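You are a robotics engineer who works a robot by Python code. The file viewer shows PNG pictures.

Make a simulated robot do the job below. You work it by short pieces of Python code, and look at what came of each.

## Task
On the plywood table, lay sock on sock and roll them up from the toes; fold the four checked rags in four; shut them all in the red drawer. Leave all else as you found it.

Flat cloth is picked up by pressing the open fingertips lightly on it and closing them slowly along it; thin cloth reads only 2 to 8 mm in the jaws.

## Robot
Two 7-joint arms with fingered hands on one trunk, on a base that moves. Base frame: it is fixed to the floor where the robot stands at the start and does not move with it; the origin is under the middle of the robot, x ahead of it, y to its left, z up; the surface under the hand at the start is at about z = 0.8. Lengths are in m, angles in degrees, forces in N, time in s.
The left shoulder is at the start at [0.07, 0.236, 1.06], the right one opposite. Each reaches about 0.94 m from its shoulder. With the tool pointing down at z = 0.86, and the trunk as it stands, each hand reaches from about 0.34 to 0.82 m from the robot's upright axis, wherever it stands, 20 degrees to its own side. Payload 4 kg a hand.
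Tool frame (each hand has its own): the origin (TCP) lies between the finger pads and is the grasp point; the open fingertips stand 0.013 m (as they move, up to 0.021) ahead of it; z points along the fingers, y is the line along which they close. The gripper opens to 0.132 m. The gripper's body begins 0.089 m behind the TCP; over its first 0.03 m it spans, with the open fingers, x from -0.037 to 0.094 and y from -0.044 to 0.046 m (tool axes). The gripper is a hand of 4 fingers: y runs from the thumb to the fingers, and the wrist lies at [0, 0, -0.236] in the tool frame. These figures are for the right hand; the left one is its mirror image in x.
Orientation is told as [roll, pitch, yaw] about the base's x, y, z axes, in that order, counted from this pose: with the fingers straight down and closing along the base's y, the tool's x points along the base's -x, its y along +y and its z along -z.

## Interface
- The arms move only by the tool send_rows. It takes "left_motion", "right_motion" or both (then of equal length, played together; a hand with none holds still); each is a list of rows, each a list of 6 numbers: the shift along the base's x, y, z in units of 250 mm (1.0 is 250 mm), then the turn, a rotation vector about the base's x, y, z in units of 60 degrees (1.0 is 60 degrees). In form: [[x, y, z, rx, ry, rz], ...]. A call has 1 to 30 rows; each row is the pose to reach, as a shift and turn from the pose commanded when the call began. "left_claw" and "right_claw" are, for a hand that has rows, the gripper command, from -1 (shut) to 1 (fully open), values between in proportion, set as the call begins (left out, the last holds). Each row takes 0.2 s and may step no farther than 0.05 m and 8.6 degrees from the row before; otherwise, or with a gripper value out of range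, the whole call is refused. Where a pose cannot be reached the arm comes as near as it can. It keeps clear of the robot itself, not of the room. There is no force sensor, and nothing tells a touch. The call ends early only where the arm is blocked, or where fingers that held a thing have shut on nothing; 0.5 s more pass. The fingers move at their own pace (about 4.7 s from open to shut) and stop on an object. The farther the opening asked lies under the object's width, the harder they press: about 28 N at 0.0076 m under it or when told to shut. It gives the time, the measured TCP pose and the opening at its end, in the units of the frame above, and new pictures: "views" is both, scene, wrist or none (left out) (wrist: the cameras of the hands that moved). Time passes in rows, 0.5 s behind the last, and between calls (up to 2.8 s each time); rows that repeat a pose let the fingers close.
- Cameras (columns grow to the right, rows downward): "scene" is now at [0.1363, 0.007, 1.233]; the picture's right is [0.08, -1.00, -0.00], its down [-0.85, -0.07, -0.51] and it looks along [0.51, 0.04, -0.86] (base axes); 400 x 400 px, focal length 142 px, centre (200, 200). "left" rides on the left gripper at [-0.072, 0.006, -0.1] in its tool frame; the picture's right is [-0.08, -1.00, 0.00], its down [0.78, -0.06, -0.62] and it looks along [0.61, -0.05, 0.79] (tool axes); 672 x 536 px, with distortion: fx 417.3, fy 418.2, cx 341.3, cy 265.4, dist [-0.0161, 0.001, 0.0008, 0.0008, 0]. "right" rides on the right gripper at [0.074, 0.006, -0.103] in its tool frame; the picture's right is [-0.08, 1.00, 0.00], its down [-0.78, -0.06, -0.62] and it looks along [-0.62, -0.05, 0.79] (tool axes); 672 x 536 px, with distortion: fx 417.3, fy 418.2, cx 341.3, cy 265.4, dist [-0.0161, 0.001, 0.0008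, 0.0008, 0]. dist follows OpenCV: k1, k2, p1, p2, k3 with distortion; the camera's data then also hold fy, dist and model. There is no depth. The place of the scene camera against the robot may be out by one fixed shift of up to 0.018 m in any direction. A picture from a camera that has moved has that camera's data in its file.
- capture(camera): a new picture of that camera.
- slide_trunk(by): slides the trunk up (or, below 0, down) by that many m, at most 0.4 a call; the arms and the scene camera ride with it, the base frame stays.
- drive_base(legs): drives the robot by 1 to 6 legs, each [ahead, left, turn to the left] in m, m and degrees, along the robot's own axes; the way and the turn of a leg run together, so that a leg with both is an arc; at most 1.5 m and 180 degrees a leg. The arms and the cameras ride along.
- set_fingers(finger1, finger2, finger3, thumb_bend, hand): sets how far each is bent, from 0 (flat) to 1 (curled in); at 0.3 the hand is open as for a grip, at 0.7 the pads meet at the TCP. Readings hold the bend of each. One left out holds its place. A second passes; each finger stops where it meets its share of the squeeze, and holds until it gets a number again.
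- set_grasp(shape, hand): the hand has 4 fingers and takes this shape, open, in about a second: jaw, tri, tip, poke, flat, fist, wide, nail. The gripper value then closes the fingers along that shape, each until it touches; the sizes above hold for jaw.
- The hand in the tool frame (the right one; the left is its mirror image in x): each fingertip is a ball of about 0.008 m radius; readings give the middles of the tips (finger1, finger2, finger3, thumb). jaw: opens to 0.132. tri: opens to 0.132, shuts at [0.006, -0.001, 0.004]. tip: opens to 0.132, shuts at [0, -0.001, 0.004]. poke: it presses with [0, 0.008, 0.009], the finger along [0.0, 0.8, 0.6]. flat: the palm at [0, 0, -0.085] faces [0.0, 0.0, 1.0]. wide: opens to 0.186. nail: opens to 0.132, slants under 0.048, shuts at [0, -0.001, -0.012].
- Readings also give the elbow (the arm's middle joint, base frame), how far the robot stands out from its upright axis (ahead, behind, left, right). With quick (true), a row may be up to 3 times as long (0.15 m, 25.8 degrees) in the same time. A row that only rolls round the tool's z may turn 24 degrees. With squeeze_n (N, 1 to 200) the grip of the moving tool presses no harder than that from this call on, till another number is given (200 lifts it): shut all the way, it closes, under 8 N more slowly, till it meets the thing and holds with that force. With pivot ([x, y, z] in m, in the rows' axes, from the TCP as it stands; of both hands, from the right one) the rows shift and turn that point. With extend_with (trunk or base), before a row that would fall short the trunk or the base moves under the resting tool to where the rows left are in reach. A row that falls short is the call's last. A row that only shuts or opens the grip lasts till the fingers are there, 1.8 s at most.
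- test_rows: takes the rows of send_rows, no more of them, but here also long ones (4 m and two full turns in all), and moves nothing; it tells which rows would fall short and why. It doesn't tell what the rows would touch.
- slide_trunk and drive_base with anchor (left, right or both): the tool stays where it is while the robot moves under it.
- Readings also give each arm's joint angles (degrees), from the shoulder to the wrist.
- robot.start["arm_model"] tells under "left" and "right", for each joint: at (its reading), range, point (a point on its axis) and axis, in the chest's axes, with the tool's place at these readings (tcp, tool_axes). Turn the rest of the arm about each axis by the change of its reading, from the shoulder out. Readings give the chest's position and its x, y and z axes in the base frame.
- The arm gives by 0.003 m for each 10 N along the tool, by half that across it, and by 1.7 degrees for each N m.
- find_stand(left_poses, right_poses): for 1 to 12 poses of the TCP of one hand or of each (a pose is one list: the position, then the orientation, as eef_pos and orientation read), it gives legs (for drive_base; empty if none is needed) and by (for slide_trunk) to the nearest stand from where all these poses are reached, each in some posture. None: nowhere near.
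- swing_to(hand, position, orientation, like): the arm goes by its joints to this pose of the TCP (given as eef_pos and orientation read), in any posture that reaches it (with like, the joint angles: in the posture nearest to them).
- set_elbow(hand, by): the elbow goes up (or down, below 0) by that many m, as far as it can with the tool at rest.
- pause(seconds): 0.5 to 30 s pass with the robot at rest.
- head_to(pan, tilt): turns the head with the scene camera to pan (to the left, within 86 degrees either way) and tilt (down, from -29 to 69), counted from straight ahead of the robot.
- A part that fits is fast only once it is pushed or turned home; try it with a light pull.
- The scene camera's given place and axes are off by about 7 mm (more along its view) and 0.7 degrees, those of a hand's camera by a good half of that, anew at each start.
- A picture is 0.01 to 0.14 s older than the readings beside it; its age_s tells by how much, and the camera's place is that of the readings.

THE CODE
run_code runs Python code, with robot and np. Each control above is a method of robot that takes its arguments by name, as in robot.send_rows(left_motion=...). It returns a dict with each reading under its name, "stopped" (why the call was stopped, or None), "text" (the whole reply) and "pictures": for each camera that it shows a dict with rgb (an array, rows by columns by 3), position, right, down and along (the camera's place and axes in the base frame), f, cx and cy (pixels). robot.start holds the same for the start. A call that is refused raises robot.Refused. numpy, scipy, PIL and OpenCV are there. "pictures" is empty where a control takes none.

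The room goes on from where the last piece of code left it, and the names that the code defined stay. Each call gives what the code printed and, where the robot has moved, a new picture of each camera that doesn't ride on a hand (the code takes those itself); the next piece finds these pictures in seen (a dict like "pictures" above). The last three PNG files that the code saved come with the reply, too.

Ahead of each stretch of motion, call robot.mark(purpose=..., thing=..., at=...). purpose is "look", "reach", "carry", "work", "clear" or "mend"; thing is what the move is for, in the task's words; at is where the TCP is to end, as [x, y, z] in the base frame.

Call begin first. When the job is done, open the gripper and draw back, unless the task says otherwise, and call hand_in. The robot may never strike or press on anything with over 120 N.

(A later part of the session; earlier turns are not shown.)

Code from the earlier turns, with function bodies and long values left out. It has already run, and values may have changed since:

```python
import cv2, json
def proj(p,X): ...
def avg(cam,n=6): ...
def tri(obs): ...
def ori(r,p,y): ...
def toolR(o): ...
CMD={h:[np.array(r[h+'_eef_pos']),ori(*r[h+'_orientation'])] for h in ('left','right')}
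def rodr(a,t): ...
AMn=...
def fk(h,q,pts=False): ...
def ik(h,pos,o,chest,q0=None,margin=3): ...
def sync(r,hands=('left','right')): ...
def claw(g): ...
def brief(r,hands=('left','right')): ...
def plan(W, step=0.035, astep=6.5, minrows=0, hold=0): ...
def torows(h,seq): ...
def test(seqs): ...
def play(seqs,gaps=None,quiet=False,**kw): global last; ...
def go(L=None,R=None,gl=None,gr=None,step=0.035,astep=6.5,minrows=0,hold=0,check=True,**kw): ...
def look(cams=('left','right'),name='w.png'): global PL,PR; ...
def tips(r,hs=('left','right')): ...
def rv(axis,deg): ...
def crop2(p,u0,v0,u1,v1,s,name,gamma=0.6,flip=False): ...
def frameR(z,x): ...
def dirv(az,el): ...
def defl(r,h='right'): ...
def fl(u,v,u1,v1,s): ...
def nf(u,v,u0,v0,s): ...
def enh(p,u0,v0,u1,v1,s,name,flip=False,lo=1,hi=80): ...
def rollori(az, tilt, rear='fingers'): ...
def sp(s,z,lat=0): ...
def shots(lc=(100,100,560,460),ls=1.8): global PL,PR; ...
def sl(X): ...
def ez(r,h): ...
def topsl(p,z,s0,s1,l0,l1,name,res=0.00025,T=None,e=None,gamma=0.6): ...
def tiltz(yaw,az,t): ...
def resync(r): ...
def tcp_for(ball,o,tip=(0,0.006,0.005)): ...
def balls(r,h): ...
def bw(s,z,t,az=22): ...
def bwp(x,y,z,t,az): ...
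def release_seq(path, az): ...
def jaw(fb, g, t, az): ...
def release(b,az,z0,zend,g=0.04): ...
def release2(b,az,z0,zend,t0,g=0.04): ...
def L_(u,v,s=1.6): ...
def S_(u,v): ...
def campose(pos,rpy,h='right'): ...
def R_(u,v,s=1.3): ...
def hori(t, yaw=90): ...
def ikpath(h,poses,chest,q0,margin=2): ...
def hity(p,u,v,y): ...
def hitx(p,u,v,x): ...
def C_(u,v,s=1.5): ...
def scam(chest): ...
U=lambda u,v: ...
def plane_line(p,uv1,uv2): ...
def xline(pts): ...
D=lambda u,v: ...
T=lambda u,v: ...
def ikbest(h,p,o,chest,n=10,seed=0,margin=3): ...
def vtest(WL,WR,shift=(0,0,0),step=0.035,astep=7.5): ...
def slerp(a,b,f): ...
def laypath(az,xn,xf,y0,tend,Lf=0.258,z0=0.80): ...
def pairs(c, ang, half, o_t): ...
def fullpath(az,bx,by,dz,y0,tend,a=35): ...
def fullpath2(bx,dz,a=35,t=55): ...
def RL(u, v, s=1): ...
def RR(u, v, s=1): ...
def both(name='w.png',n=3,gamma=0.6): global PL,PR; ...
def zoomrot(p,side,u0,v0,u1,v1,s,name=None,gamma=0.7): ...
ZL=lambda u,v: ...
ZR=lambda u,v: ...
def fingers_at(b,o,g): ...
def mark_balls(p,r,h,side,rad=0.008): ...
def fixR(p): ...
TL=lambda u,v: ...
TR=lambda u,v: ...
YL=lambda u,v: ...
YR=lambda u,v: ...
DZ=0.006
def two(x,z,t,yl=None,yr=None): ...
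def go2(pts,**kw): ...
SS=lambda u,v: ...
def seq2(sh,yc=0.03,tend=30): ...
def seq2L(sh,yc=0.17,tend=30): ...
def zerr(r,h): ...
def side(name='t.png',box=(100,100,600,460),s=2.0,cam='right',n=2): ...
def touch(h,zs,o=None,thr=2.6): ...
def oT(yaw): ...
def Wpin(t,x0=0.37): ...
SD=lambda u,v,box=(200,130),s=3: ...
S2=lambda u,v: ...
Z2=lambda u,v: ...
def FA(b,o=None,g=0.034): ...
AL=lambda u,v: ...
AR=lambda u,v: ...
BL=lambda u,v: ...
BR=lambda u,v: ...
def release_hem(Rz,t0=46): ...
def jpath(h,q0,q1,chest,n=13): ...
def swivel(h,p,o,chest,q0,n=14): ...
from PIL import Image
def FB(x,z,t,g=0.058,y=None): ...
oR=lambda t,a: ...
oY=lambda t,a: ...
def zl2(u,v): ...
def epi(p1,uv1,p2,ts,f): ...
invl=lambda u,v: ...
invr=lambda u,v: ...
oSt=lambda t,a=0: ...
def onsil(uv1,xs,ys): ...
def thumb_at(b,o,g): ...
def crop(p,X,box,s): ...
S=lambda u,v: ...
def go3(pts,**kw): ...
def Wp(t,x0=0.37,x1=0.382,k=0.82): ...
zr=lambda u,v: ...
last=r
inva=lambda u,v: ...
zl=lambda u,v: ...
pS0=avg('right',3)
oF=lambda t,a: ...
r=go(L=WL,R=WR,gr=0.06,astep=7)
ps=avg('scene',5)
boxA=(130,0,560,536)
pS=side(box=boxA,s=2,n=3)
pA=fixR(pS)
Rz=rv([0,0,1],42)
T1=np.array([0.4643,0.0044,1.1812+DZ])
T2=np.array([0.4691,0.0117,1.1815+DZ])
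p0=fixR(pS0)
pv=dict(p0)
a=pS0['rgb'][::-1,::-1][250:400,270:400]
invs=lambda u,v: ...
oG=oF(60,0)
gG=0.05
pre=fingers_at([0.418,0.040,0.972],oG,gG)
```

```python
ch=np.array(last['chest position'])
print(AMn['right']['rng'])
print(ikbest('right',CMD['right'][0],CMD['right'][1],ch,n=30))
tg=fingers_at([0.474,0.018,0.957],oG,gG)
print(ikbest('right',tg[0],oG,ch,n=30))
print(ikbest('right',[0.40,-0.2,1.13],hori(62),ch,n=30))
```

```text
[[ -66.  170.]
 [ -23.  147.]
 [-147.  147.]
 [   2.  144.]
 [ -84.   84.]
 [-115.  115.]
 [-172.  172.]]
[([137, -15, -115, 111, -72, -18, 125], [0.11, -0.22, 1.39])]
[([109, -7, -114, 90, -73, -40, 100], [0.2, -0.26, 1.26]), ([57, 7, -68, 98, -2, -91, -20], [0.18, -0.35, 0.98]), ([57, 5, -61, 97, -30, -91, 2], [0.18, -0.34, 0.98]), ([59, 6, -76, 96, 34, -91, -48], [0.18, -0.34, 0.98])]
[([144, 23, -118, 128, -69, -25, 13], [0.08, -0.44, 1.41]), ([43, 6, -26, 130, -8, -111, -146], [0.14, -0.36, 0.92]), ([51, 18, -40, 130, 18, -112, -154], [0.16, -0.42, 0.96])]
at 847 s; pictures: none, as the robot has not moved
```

```python
def trial(d,tL=62,yawL=42,tR=60,aR=0):
    d=np.array(d); oL=oY(tL,yawL); oGx=oF(tR,aR); L=np.array([0.47,0.012,1.18])+d
    WR=[fingers_at(np.array(b)+d,oGx,gG) for b in ([0.418,0.040,0.972],[0.465,0.038,0.965],[0.478,0.018,0.957])]
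    return vtest([(L,oL)]*3,WR,step=0.02)
for a in [((0.06,0,0),),((0.06,-0.05,0),),((0.09,-0.03,0),),((0.05,-0.06,0),55),((0.06,-0.05,0),62,42,50),((0.0,-0.06,0),50,42,50),((0.06,-0.05,0.05),),((0.06,-0.05,0),62,42,60,10)]:
    print(a,trial(*a)[1][:200])
```

```text
((0.06, 0, 0),) every row is in reach
((0.06, -0.05, 0),) left hand would fall short: row 1, 2, 3, 4 (row 1: the arm would meet the robot's body; short by 0.007 m and 0.0 degrees; the last pose is in reach with the trunk moved by -0.25 m; with extend_with th
((0.09, -0.03, 0),) left hand would fall short: row 3, 4, 5, 6, 7, 8, 9, 10, 11, 12 (row 3: the arm would meet the robot's body; short by 0.006 m and 0.0 degrees; another posture of the arm reaches the last pose; with ex
((0.05, -0.06, 0), 55) left hand would fall short: row 1, 2, 3, 4 (row 1: the arm would meet the robot's body; short by 0.009 m and 0.0 degrees; no clear posture reaches the last pose from here; it does with the base -0.071
((0.06, -0.05, 0), 62, 42, 50) left hand would fall short: row 1, 2, 3 (row 1: the arm would meet the robot's body; short by 0.007 m and 0.0 degrees; the last pose is in reach with the trunk moved by -0.25 m; with extend_with the r
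((0.0, -0.06, 0), 50, 42, 50) left hand would fall short: row 2, 3 (row 2: the arm would meet the robot's body; short by 0.016 m and 2.0 degrees; the last pose is in reach with the trunk moved by 0.1 m; with extend_with the robot 
((0.06, -0.05, 0.05),) left hand would fall short: row 1, 2, 3, 4, 5 (row 1: the arm would meet the robot's body; short by 0.011 m and 0.0 degrees; the last pose is in reach with the trunk moved by -0.2 m; with extend_with 
((0.06, -0.05, 0), 62, 42, 60, 10) left hand would fall short: row 1, 2, 3 (row 1: the arm would meet the robot's body; short by 0.007 m and 0.0 degrees; the last pose is in reach with the trunk moved by -0.25 m; with extend_with the r
at 847 s; pictures: scene
```

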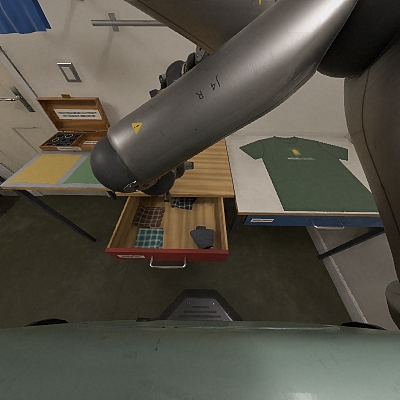

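```python
L0=np.array(last['left_eef_pos'])
pre=fingers_at([0.468,0.040,0.975],oG,gG)
r=go(L=[([0.53,0.012,1.18],None)],R=[pre],gr=gG,step=0.016)
print(balls(r,'right')); L1=np.array(r['left_eef_pos'])
```

```text
left [0.5284 0.0118 1.1811] [-62.1, -0.2, 131.8] err [-1.6 -0.2  1.1] gap 0.0 q [137.8, -15.3, -139.0, 68.4, -80.3, 7.9, 17.9]
right [0.4619 0.0083 0.9791] [-0.4, -59.8, 0.3] err [-1.8  1.3  1.6] gap 0.0496 q [119.6, -15.5, -120.4, 89.6, -67.9, -29.1, 106.8]
[[ 0.4555  0.0415  0.9562]
 [ 0.4674  0.041   0.9756]
 [ 0.4778  0.0407  0.9965]
 [ 0.4651 -0.0254  0.9771]]
at 849 s; pictures: scene
```

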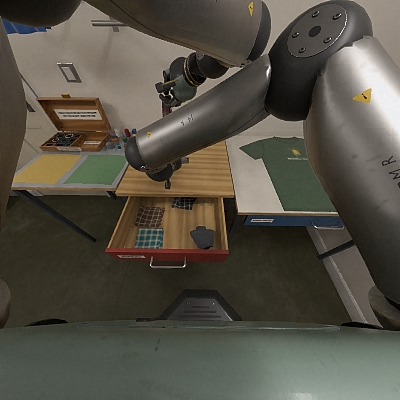

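```python
boxB=(130,100,560,536); pS=side(box=boxB,s=2.3,n=3); pB=fixR(pS)
pA2=dict(pA); pA2['position']=np.array(pA['position'])+(L1-L0)
for nm,uv in [('B',(262,958)),('D',(428,1032)),('Dbot',(215,1018)),('Bbot',(480,955))]:
    print(nm); epi(pA2,SD(*uv,boxA,2),pB,np.arange(0.20,0.27,0.01),lambda u,v:(((671-u)-130)*2.3,((535-v)-100)*2.3))
```

```text
B
   [0.476 0.019 0.95 ] [399. 607.]
   [0.485 0.02  0.947] [393. 625.]
   [0.495 0.021 0.943] [388. 641.]
   [0.504 0.022 0.94 ] [384. 655.]
   [0.513 0.024 0.937] [380. 667.]
   [0.523 0.025 0.933] [376. 679.]
   [0.532 0.026 0.93 ] [373. 689.]
   [0.541 0.027 0.927] [370. 699.]
D
   [ 0.471 -0.016  0.935] [651. 708.]
   [ 0.48  -0.016  0.93 ] [642. 725.]
   [ 0.489 -0.016  0.926] [634. 740.]
   [ 0.498 -0.017  0.922] [626. 754.]
   [ 0.507 -0.017  0.918] [620. 766.]
   [ 0.516 -0.018  0.914] [614. 777.]
   [ 0.526 -0.018  0.91 ] [608. 787.]
   [ 0.535 -0.019  0.905] [603. 796.]
Dbot
   [0.471 0.028 0.941] [333. 684.]
   [0.48  0.03  0.937] [328. 701.]
   [0.489 0.031 0.933] [324. 717.]
   [0.498 0.033 0.929] [320. 731.]
   [0.507 0.035 0.926] [316. 744.]
   [0.516 0.037 0.922] [313. 755.]
   [0.525 0.038 0.918] [310. 765.]
   [0.534 0.04  0.914] [307. 775.]
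Bbot
   [ 0.475 -0.028  0.947] [720. 605.]
   [ 0.485 -0.029  0.944] [710. 623.]
   [ 0.494 -0.03   0.94 ] [702. 638.]
   [ 0.503 -0.031  0.937] [694. 652.]
   [ 0.513 -0.032  0.933] [687. 665.]
   [ 0.522 -0.033  0.93 ] [681. 676.]
   [ 0.531 -0.034  0.926] [675. 687.]
   [ 0.54  -0.035  0.923] [670. 696.]
at 850 s; pictures: t.png
```

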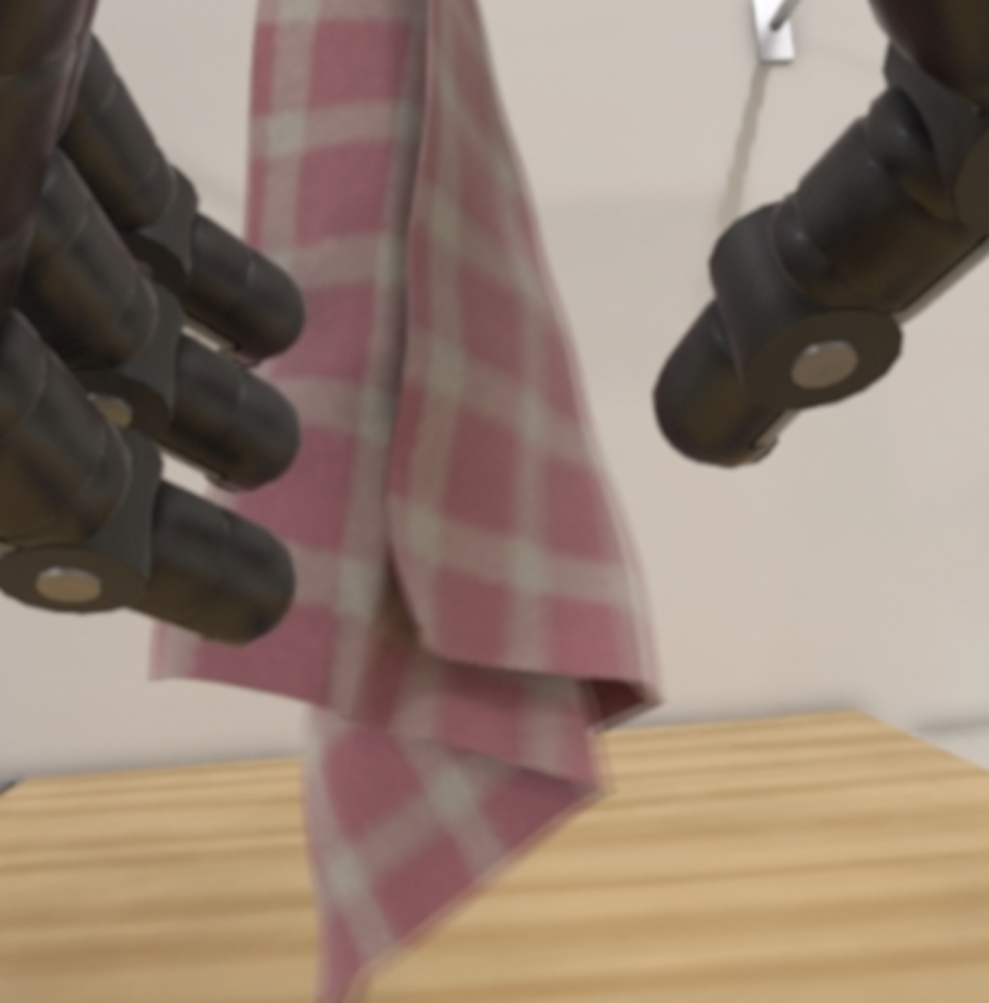

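```python
pS=side(box=boxB,s=2.3,n=2); pB=fixR(pS)
```

```text
at 852 s; pictures: t.png
```

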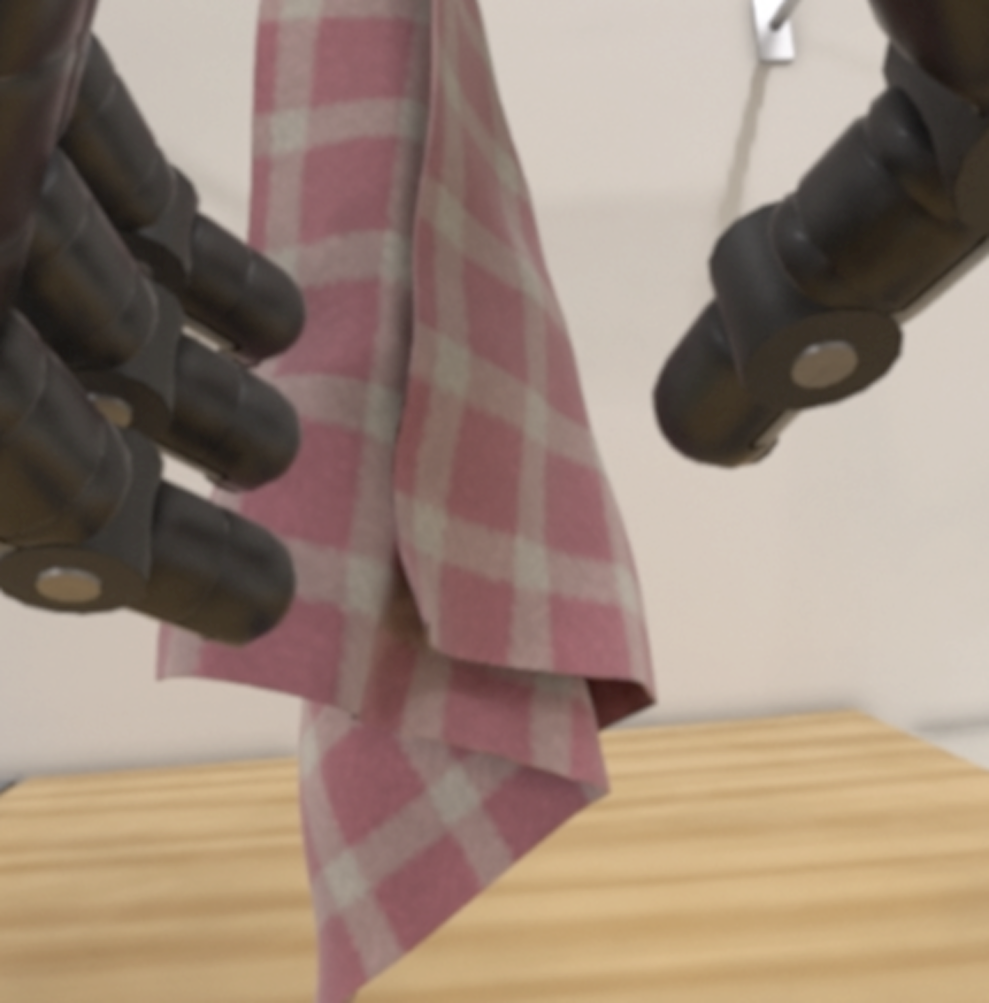

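```python
r=go(R=[fingers_at([0.492,0.037,0.968],oG,gG),fingers_at([0.518,0.035,0.963],oG,gG)],step=[0.012,0.007])
print(balls(r,'right'))
pS=side(box=boxB,s=2.3,n=1); pB=fixR(pS)
```

```text
right [0.5123 0.0025 0.9666] [-0.4, -60.0, 0.3] err [-1.4  0.5  1.1] gap 0.0496 q [111.8, -11.8, -118.5, 80.3, -63.8, -33.7, 93.2]
[[ 0.506   0.0357  0.9437]
 [ 0.5178  0.0352  0.9631]
 [ 0.5281  0.0349  0.984 ]
 [ 0.5155 -0.0312  0.9646]]
at 854 s; pictures: scene, t.png
```

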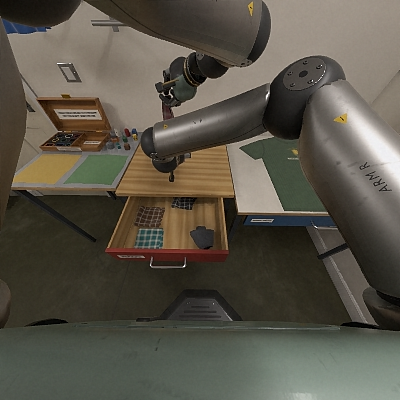

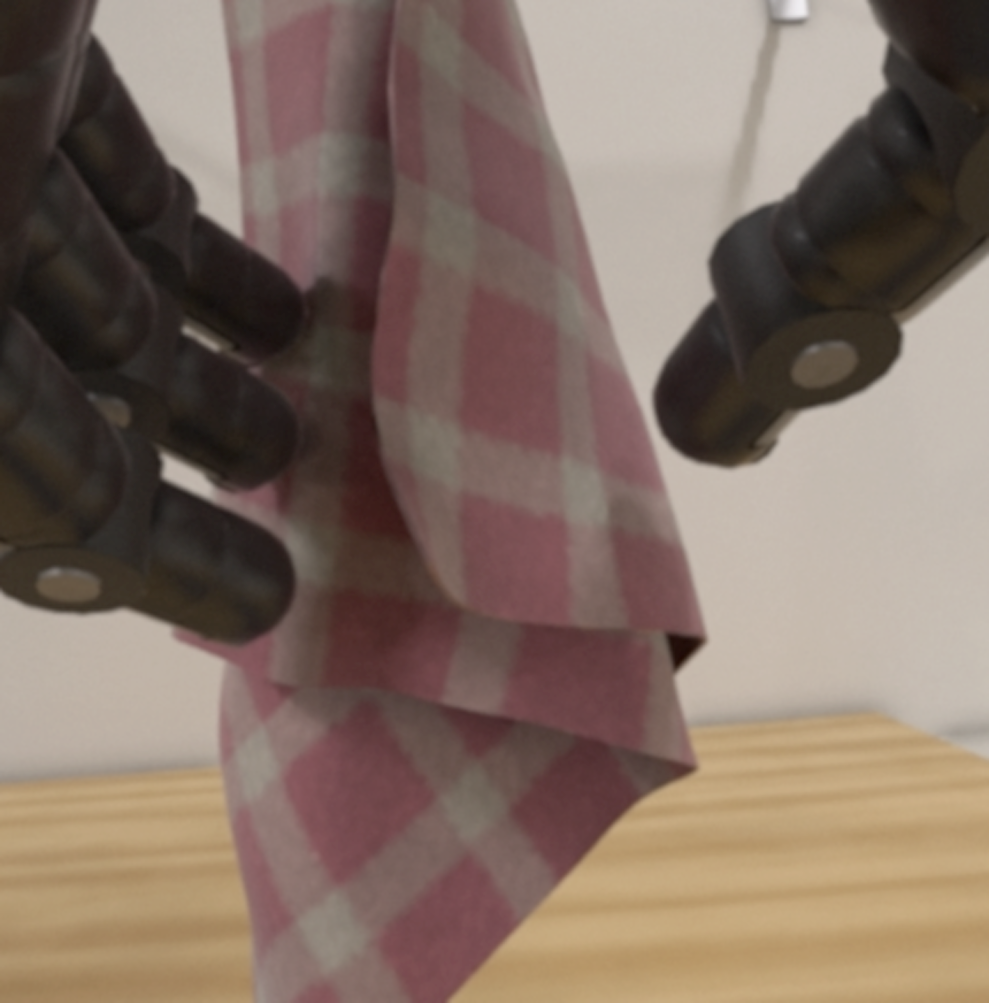

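```python
import inspect
print(CMD)
side(box=boxB,s=2.3)
both()
```

```text
{'left': [array([0.53 , 0.012, 1.18 ]), Rotation.from_matrix(array([[-6.69130606e-01, -3.48885363e-01, -6.56157935e-01],
                            [ 7.43144825e-01, -3.14137791e-01, -5.90807258e-01],
                            [ 1.66533454e-16, -8.82947593e-01,  4.69471563e-01]]))], 'right': [array([0.51366987, 0.002     , 0.9655    ]), Rotation.from_matrix(array([[ 0.5      , -0.       , -0.8660254],
                            [ 0.       ,  1.       , -0.       ],
                            [ 0.8660254,  0.       ,  0.5      ]]))]}
at 855 s; pictures: t.png, w.png
```

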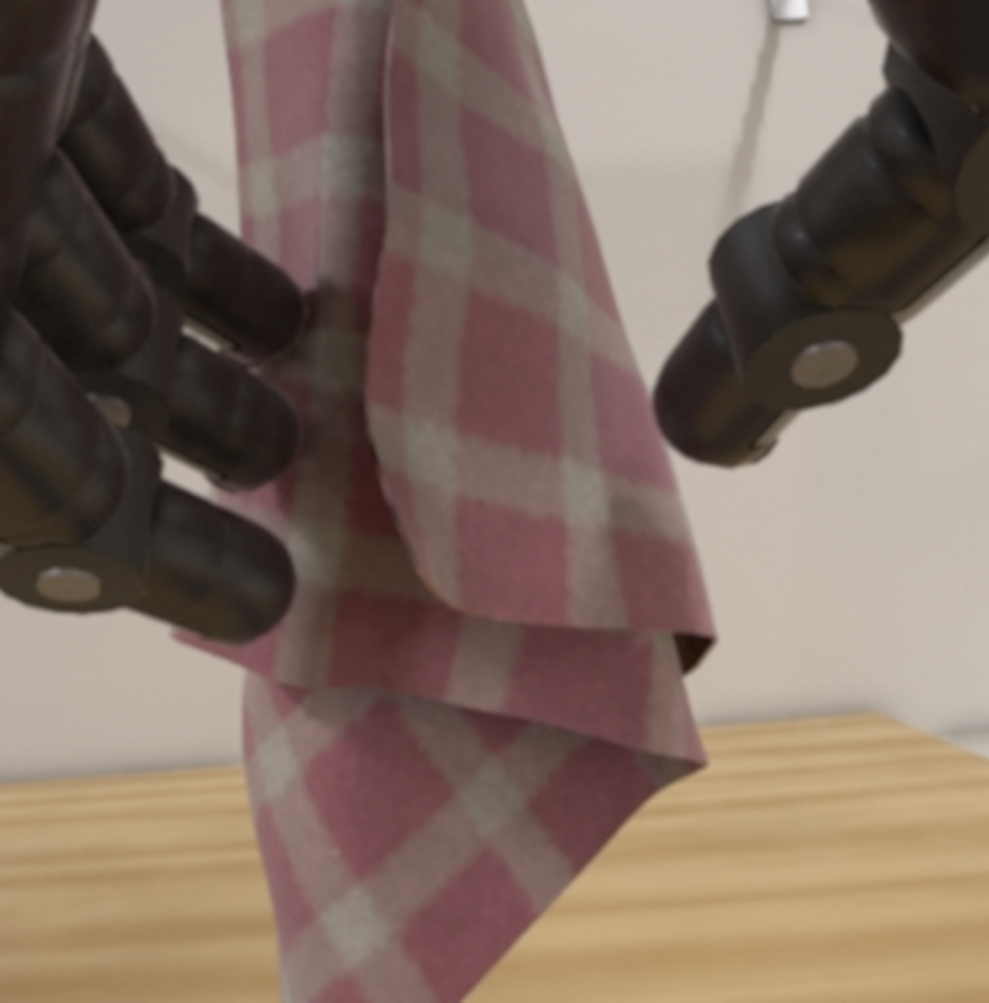

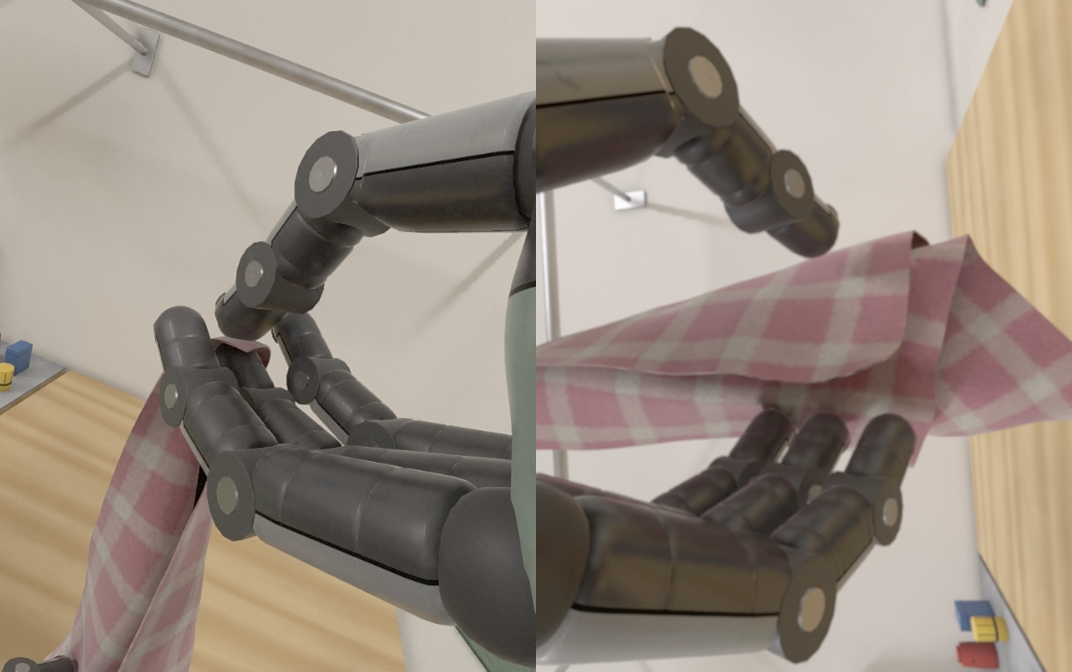

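```python
pA=side(box=boxB,s=2.3)
for nm,(u,v) in dict(edge=(370,400),corner=(455,605),edgeTop=(388,100),rightfold=(715,640)).items():
    uu,vv=SD(u,v,boxB,2.3)
    print(nm,[np.round(hitx(pA,uu,vv,x),4) for x in (0.50,0.51,0.52,0.53)])
print(balls(last,'right'), gG)
robot.mark(purpose='reach',thing='second corner of the pink rag',at=[0.529,-0.021,0.961])
r=go(R=[fingers_at([0.533,0.029,0.960],oG,gG)],step=0.008)
pB=side(box=boxB,s=2.3)
```

```text
edge [array([0.5   , 0.0137, 0.9693]), array([0.51  , 0.0141, 0.9707]), array([0.52  , 0.0146, 0.972 ]), array([0.53  , 0.015 , 0.9734])]
corner [array([0.5   , 0.0049, 0.9444]), array([0.51  , 0.0046, 0.9436]), array([0.52  , 0.0043, 0.9428]), array([0.53 , 0.004, 0.942])]
edgeTop [array([0.5   , 0.0095, 1.0074]), array([0.51  , 0.0096, 1.012 ]), array([0.52  , 0.0097, 1.0167]), array([0.53  , 0.0098, 1.0214])]
rightfold [array([ 0.5   , -0.0257,  0.9383]), array([ 0.51  , -0.0286,  0.9369]), array([ 0.52  , -0.0316,  0.9356]), array([ 0.53  , -0.0345,  0.9342])]
[[ 0.506   0.0357  0.9437]
 [ 0.5178  0.0352  0.9631]
 [ 0.5281  0.0349  0.984 ]
 [ 0.5155 -0.0312  0.9646]] 0.05
right [ 0.5271 -0.0034  0.9641] [-0.3, -60.0, 0.3] err [-1.6  0.6  1.6] gap 0.0496 q [111.1, -11.0, -119.5, 78.5, -61.1, -33.4, 90.4]
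at 856 s; pictures: scene, t.png
```

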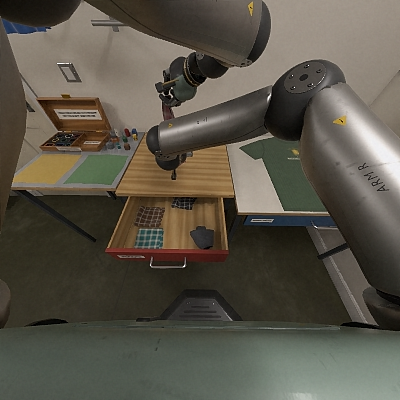

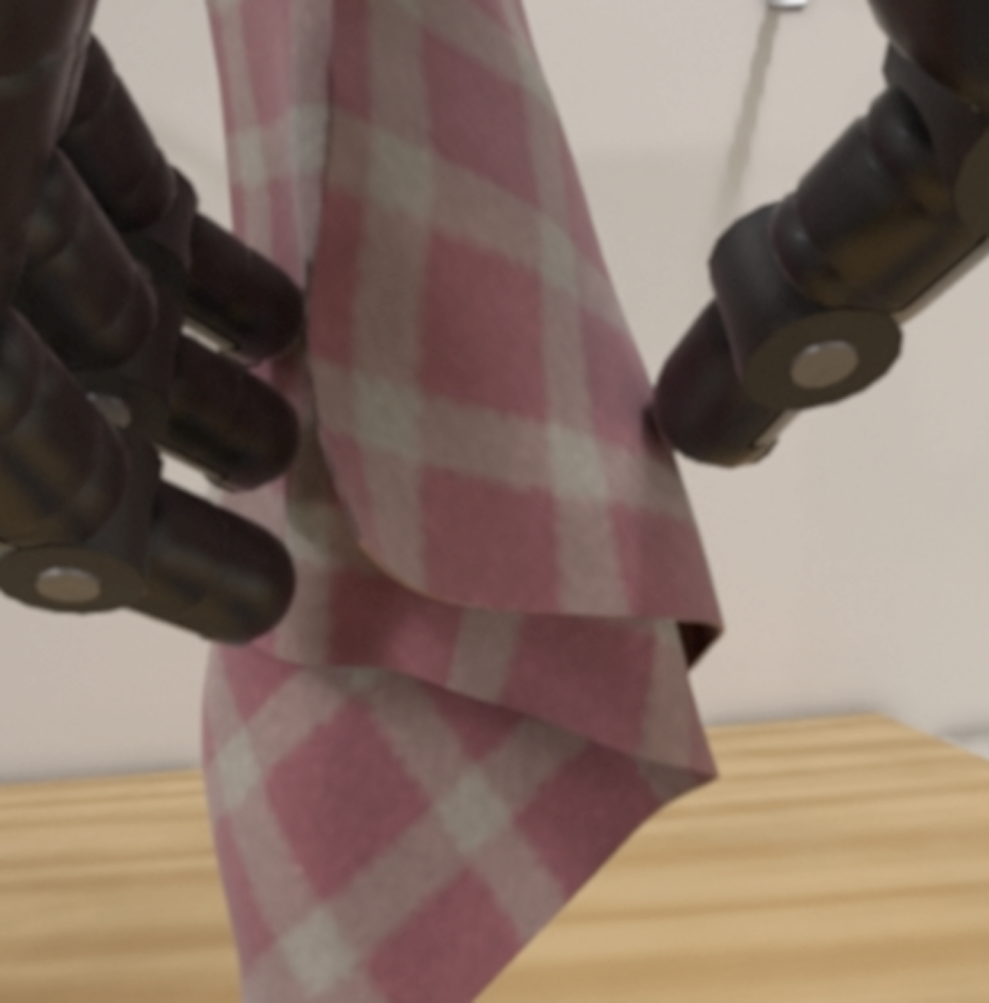

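```python
S=lambda u,v:SD(u,v,boxB,2.3)
for nm,a,b in [('x1',(437,243),(398,178)),('x2',(435,455),(390,420)),('x3',(585,497),(578,470)),('x4',(575,318),(557,262)),('fold',(715,640),(721,630))]:
    print(nm,tri([(pA,*S(*a)),(pB,*S(*b))]))
print(balls(last,'right'))
pC=side(box=boxB,s=2.3)
both()
```

```text
x1 (array([0.5096, 0.0032, 0.9918]), [array([-2.8,  1.7]), array([ 3.2, -2. ])])
x2 (array([0.5202, 0.0054, 0.9642]), [array([-1.1,  1.4]), array([ 1.3, -1.7])])
x3 (array([ 0.5289, -0.0181,  0.957 ]), [array([-4.6,  1.1]), array([ 5.1, -1.4])])
x4 (array([ 0.504 , -0.0139,  0.9792]), [array([-3.9,  1.2]), array([ 4.4, -1.5])])
fold (array([0.34  , 0.0207, 0.959 ]), [array([-1.02304e+04,  5.40000e+00]), array([-1.02278e+04, -4.20000e+00])])
[[ 0.5207  0.0298  0.9412]
 [ 0.5325  0.0293  0.9606]
 [ 0.5429  0.0291  0.9816]
 [ 0.5303 -0.0371  0.9621]]
at 856 s; pictures: t.png, w.png
```

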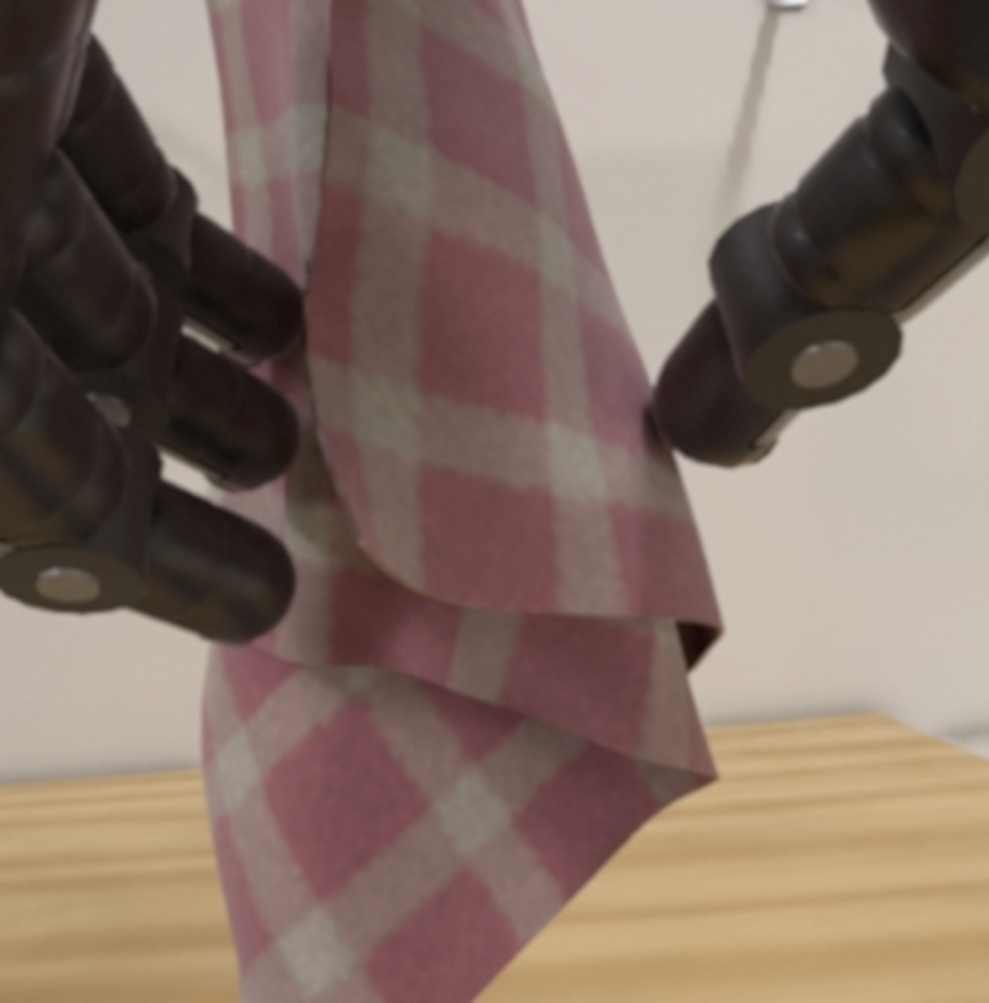

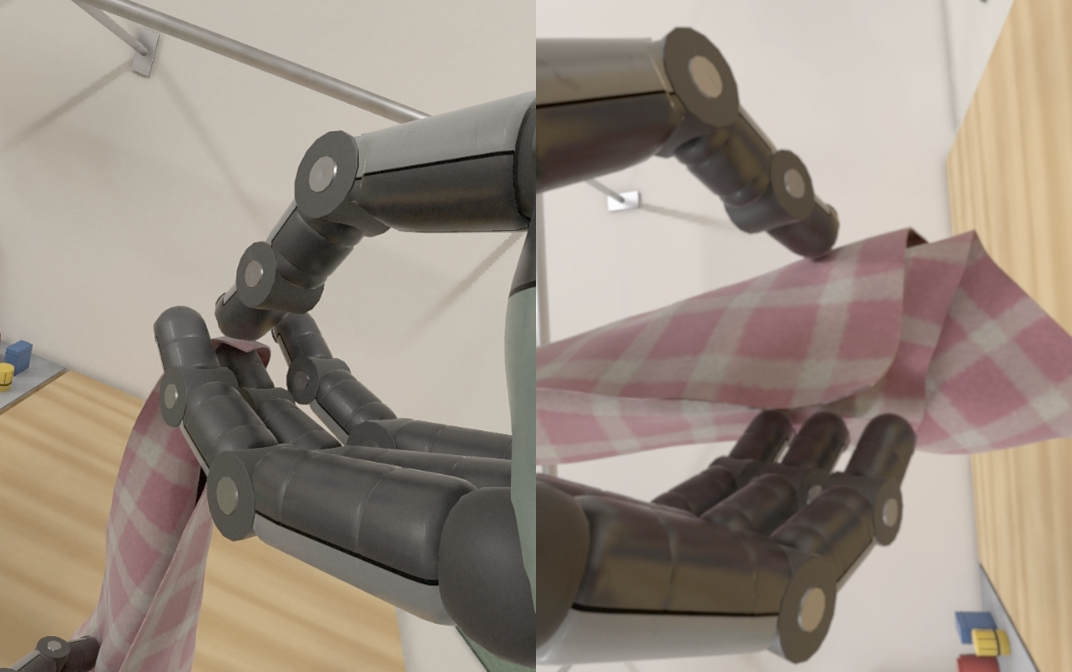

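```python
for a in (0,-10,-20):
    print(a,vtest(None,[fingers_at([0.534,0.010,0.961],oF(60,a),gG)],step=0.008))
```

```text
0 (3, 'every row is in reach')
-10 (3, 'every row is in reach')
-20 (3, 'every row is in reach')
at 856 s; pictures: scene
```

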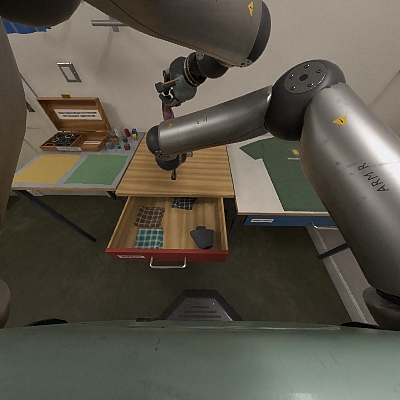

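```python
oG2=oF(60,-18)
robot.mark(purpose='reach',thing='second corner of the pink rag',at=[0.52,-0.02,0.963])
r=go(R=[fingers_at([0.535,0.010,0.961],oG2,gG)],step=0.006,astep=5)
print(balls(r,'right'))
pD=side(box=boxB,s=2.3)
both()
```

```text
right [ 0.5198 -0.0195  0.9645] [-0.3, -59.9, -17.7] err [-0.9  0.5  1. ] gap 0.0496 q [106.3, -21.6, -116.8, 60.8, -79.7, -30.1, 102.0]
[[ 0.524   0.0141  0.9416]
 [ 0.5351  0.0099  0.961 ]
 [ 0.5449  0.0065  0.9819]
 [ 0.5124 -0.0525  0.9625]]
at 858 s; pictures: scene, t.png, w.png
```

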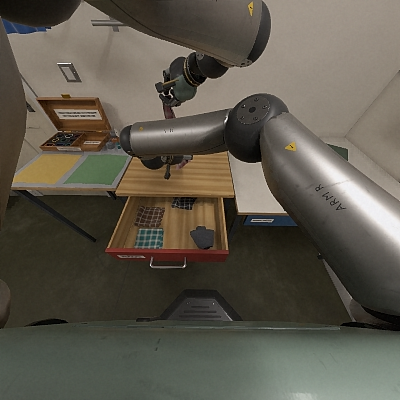

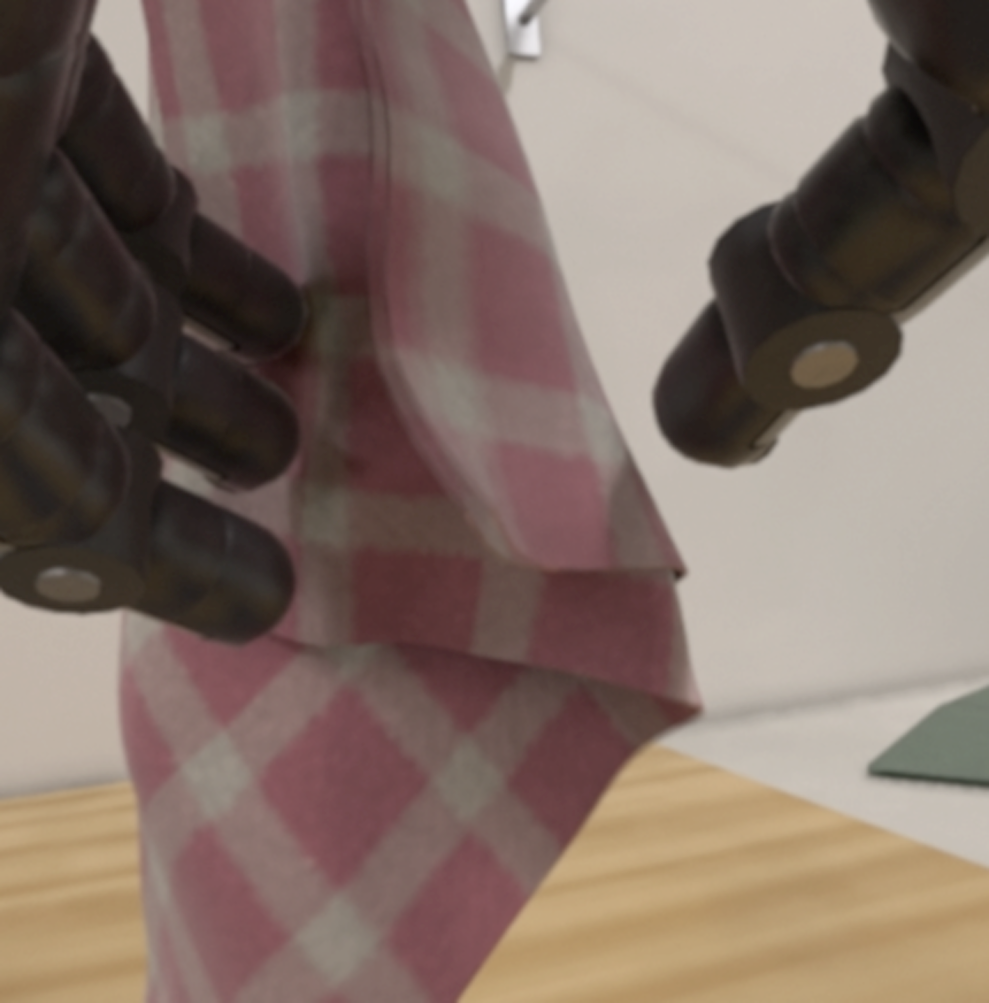

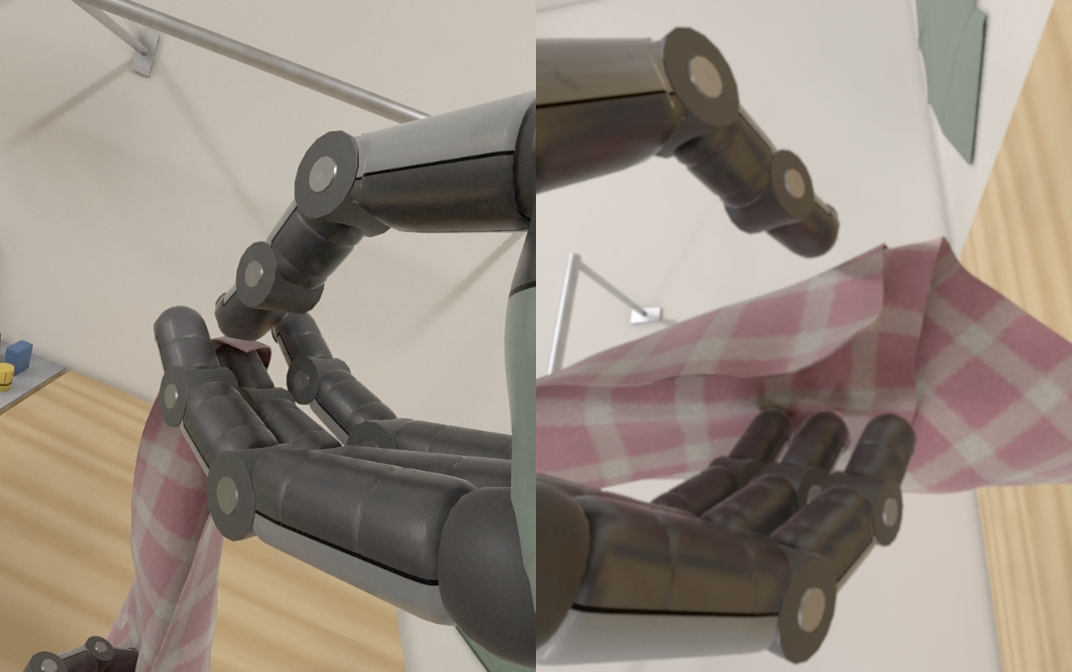

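```python
pE=side(box=boxB,s=2.3)
both()
```

```text
at 858 s; pictures: t.png, w.png
```

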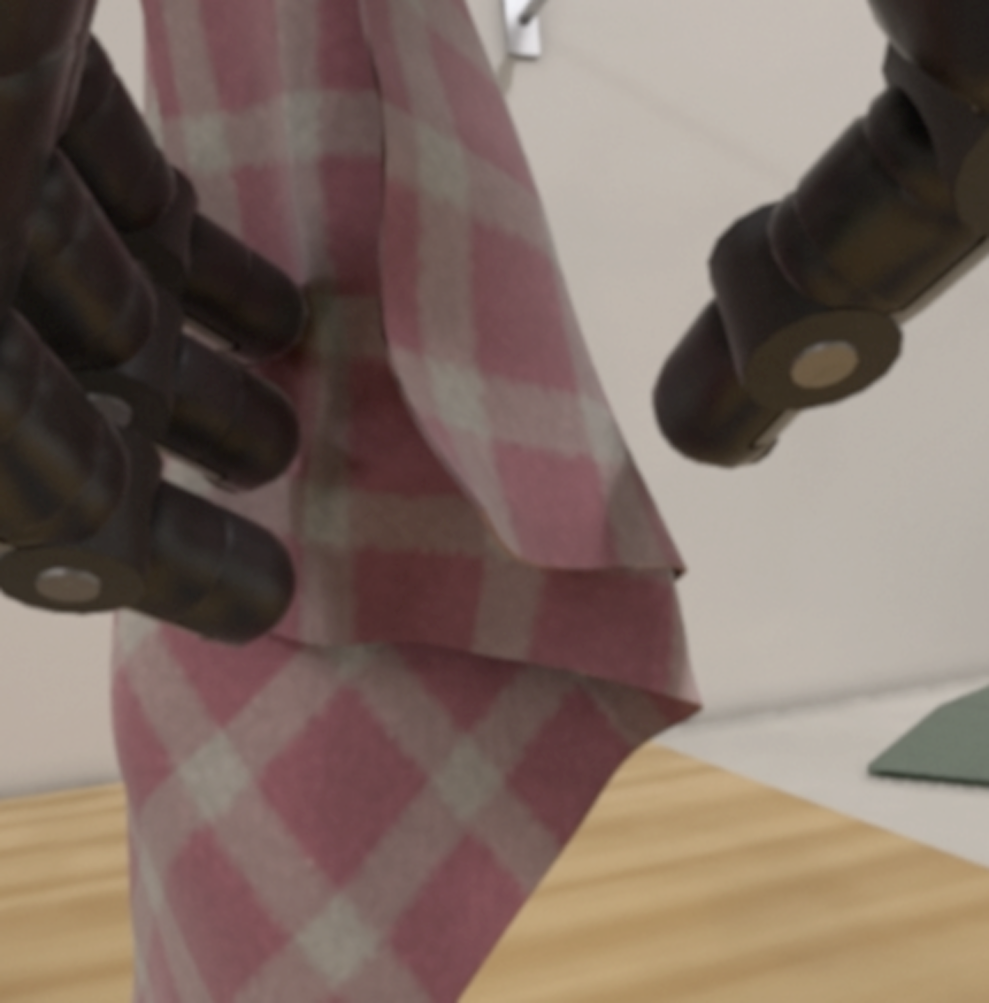

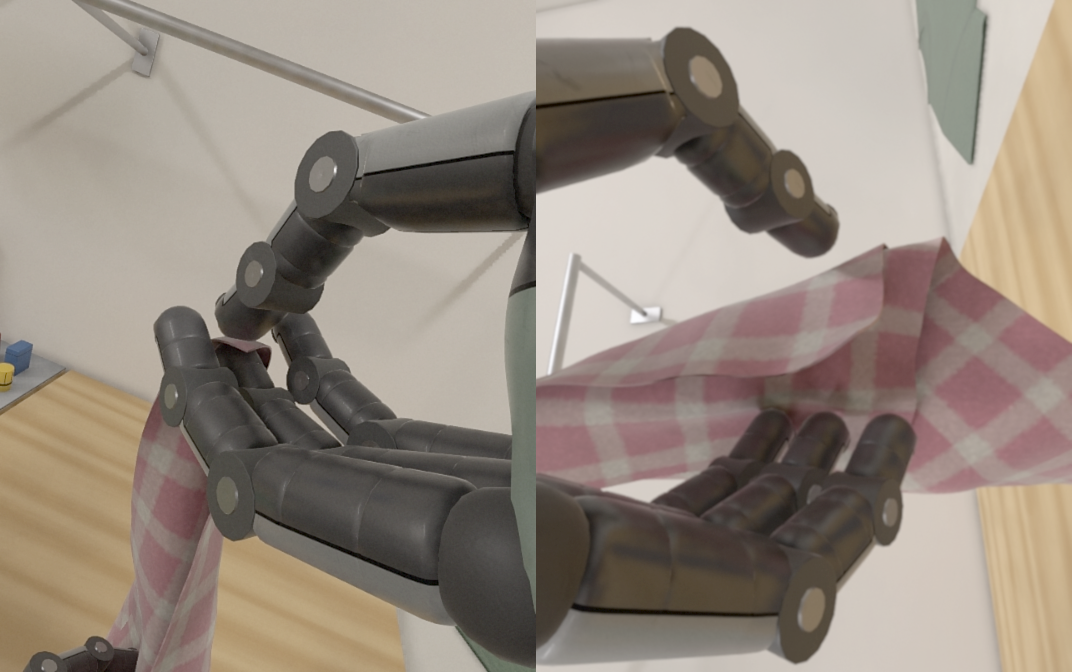

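```python
Rm=toolR(oG2); ty=Rm[:,1]; hd=np.array([np.cos(np.radians(-18)),np.sin(np.radians(-18)),0])
b0=np.array([0.535,0.010,0.961])
robot.mark(purpose='reach',thing='second corner of the pink rag',at=[0.522,-0.015,0.964])
gs=[0.046,0.040,0.0345,0.029,0.025]
seq={'right':[fingers_at(b0-hd*0.005*(i+1)/5-ty*0.006*(i+1)/5+np.array([0,0,0.001*(i+1)/5]),oG2,g) for i,g in enumerate(gs)]}
print(test(seq))
r=play(seq,{'right':0.025})
b1=b0-hd*0.005-ty*0.006+np.array([0,0,0.001])
pF=side(box=boxB,s=2.3)
```

```text
every row is in reach
right [ 0.517  -0.0113  0.9655] [-0.2, -59.9, -17.8] err [-0.9  1.   1. ] gap 0.0211 q [106.1, -22.9, -116.5, 59.3, -80.1, -29.9, 101.8]
at 860 s; pictures: scene, t.png
```

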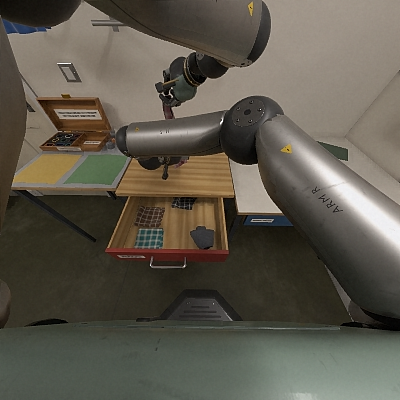

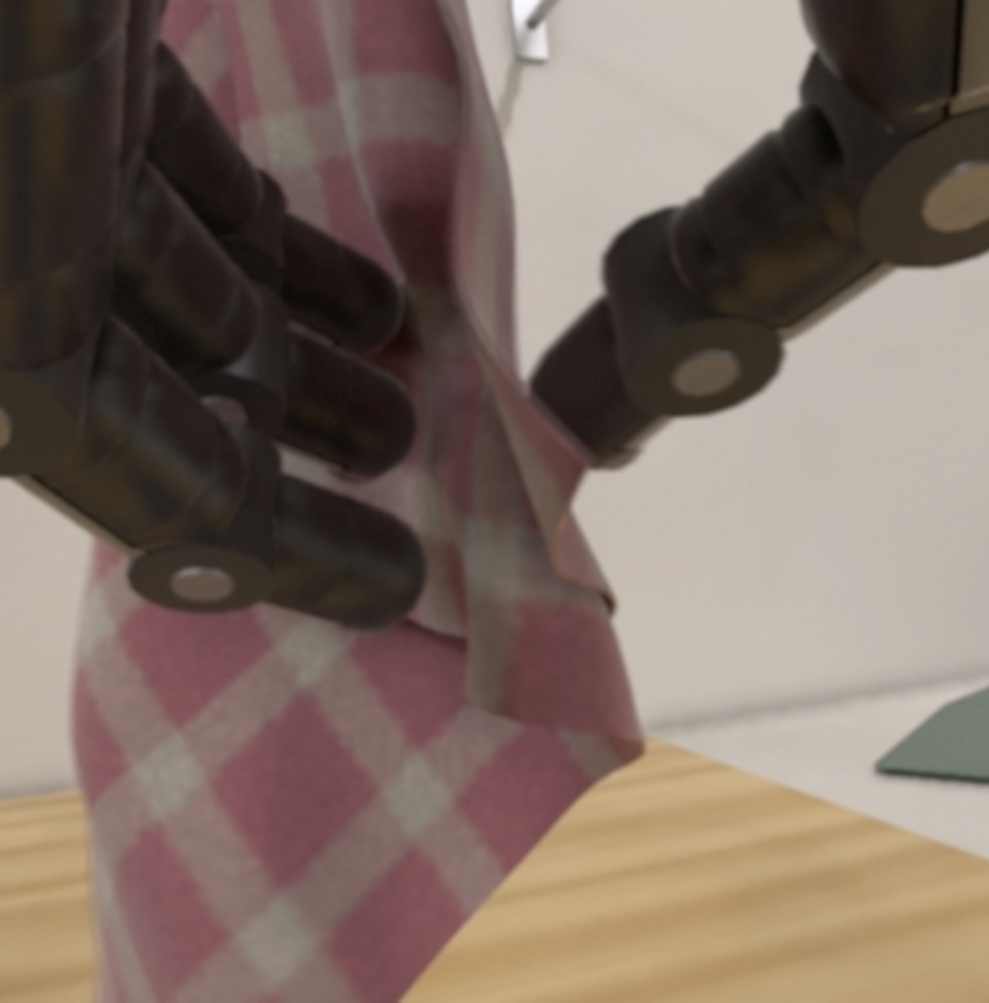

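```python
boxC=(230,160,450,440)
pG=side(box=boxC,s=4,n=4)
both()
```

```text
at 861 s; pictures: t.png, w.png
```

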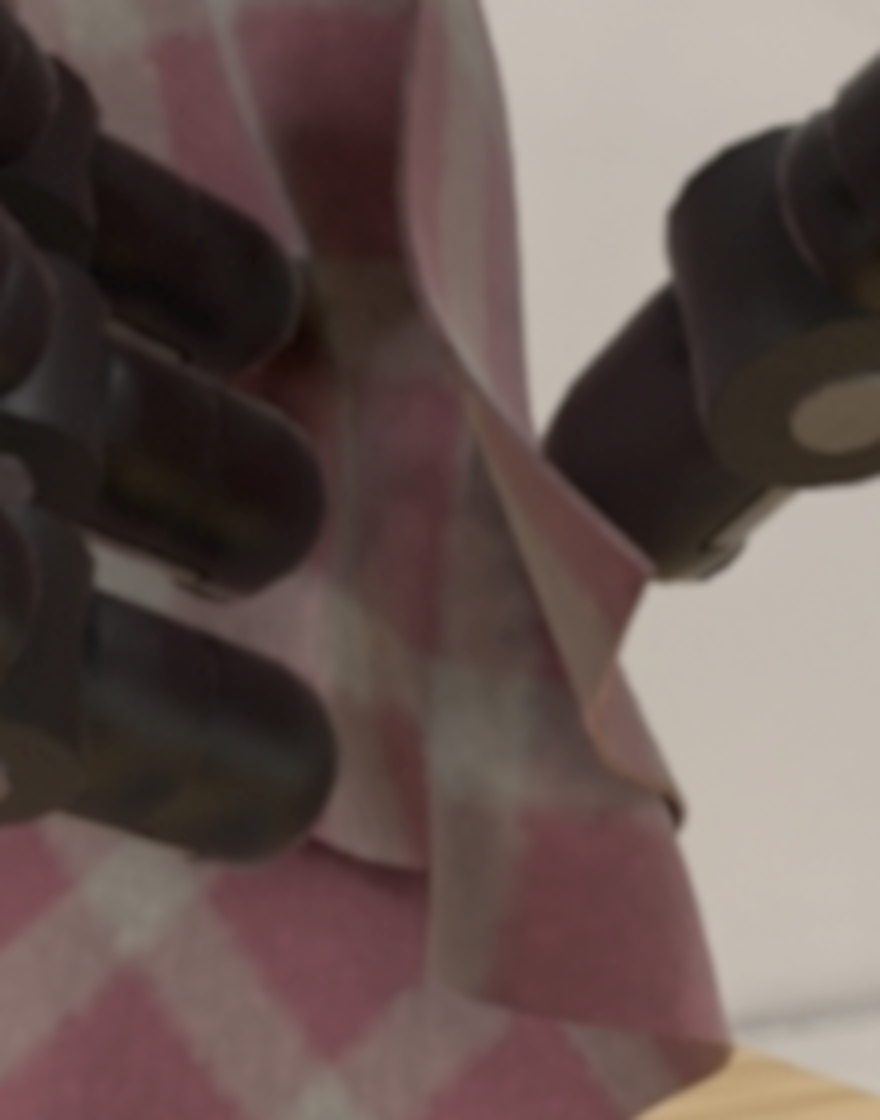

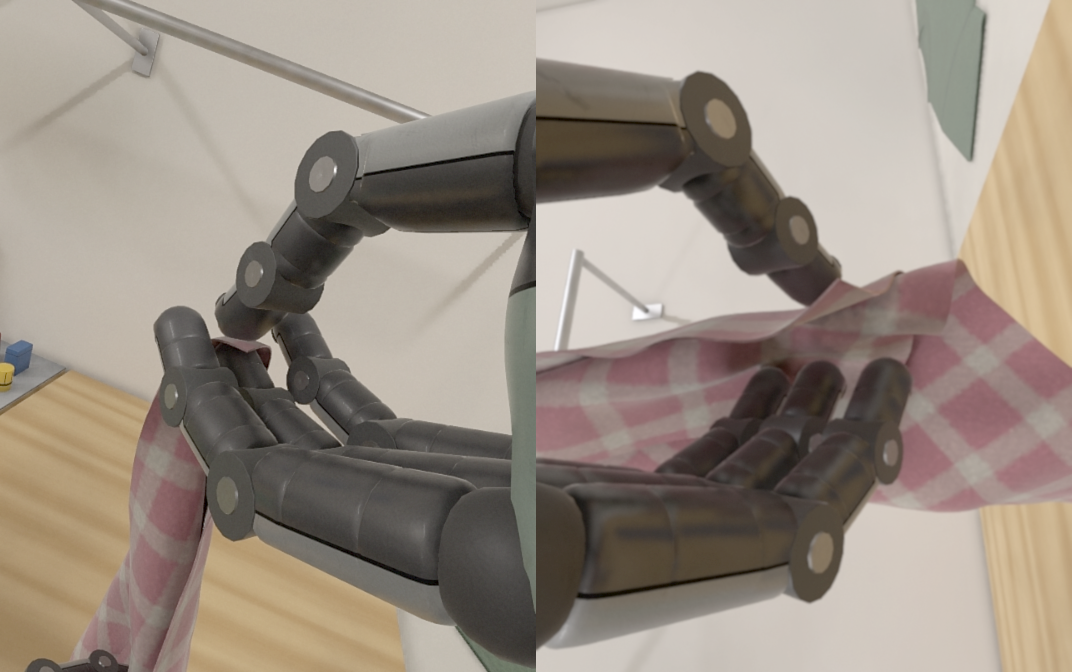

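```python
robot.mark(purpose='reach',thing='second corner of the pink rag',at=[0.504,-0.015,0.961])
p=CMD['right'][0]-hd*0.012-ty*0.007+np.array([0,0,-0.003])
r=go(R=[(p,oG2)],step=0.006)
pH=side(box=boxC,s=4,n=1)
```

```text
right [ 0.5039 -0.0142  0.9632] [-0.2, -59.9, -17.8] err [-0.5  1.1  1.7] gap 0.0189 q [106.4, -22.0, -115.7, 63.2, -82.3, -30.8, 105.1]
at 862 s; pictures: scene, t.png
```

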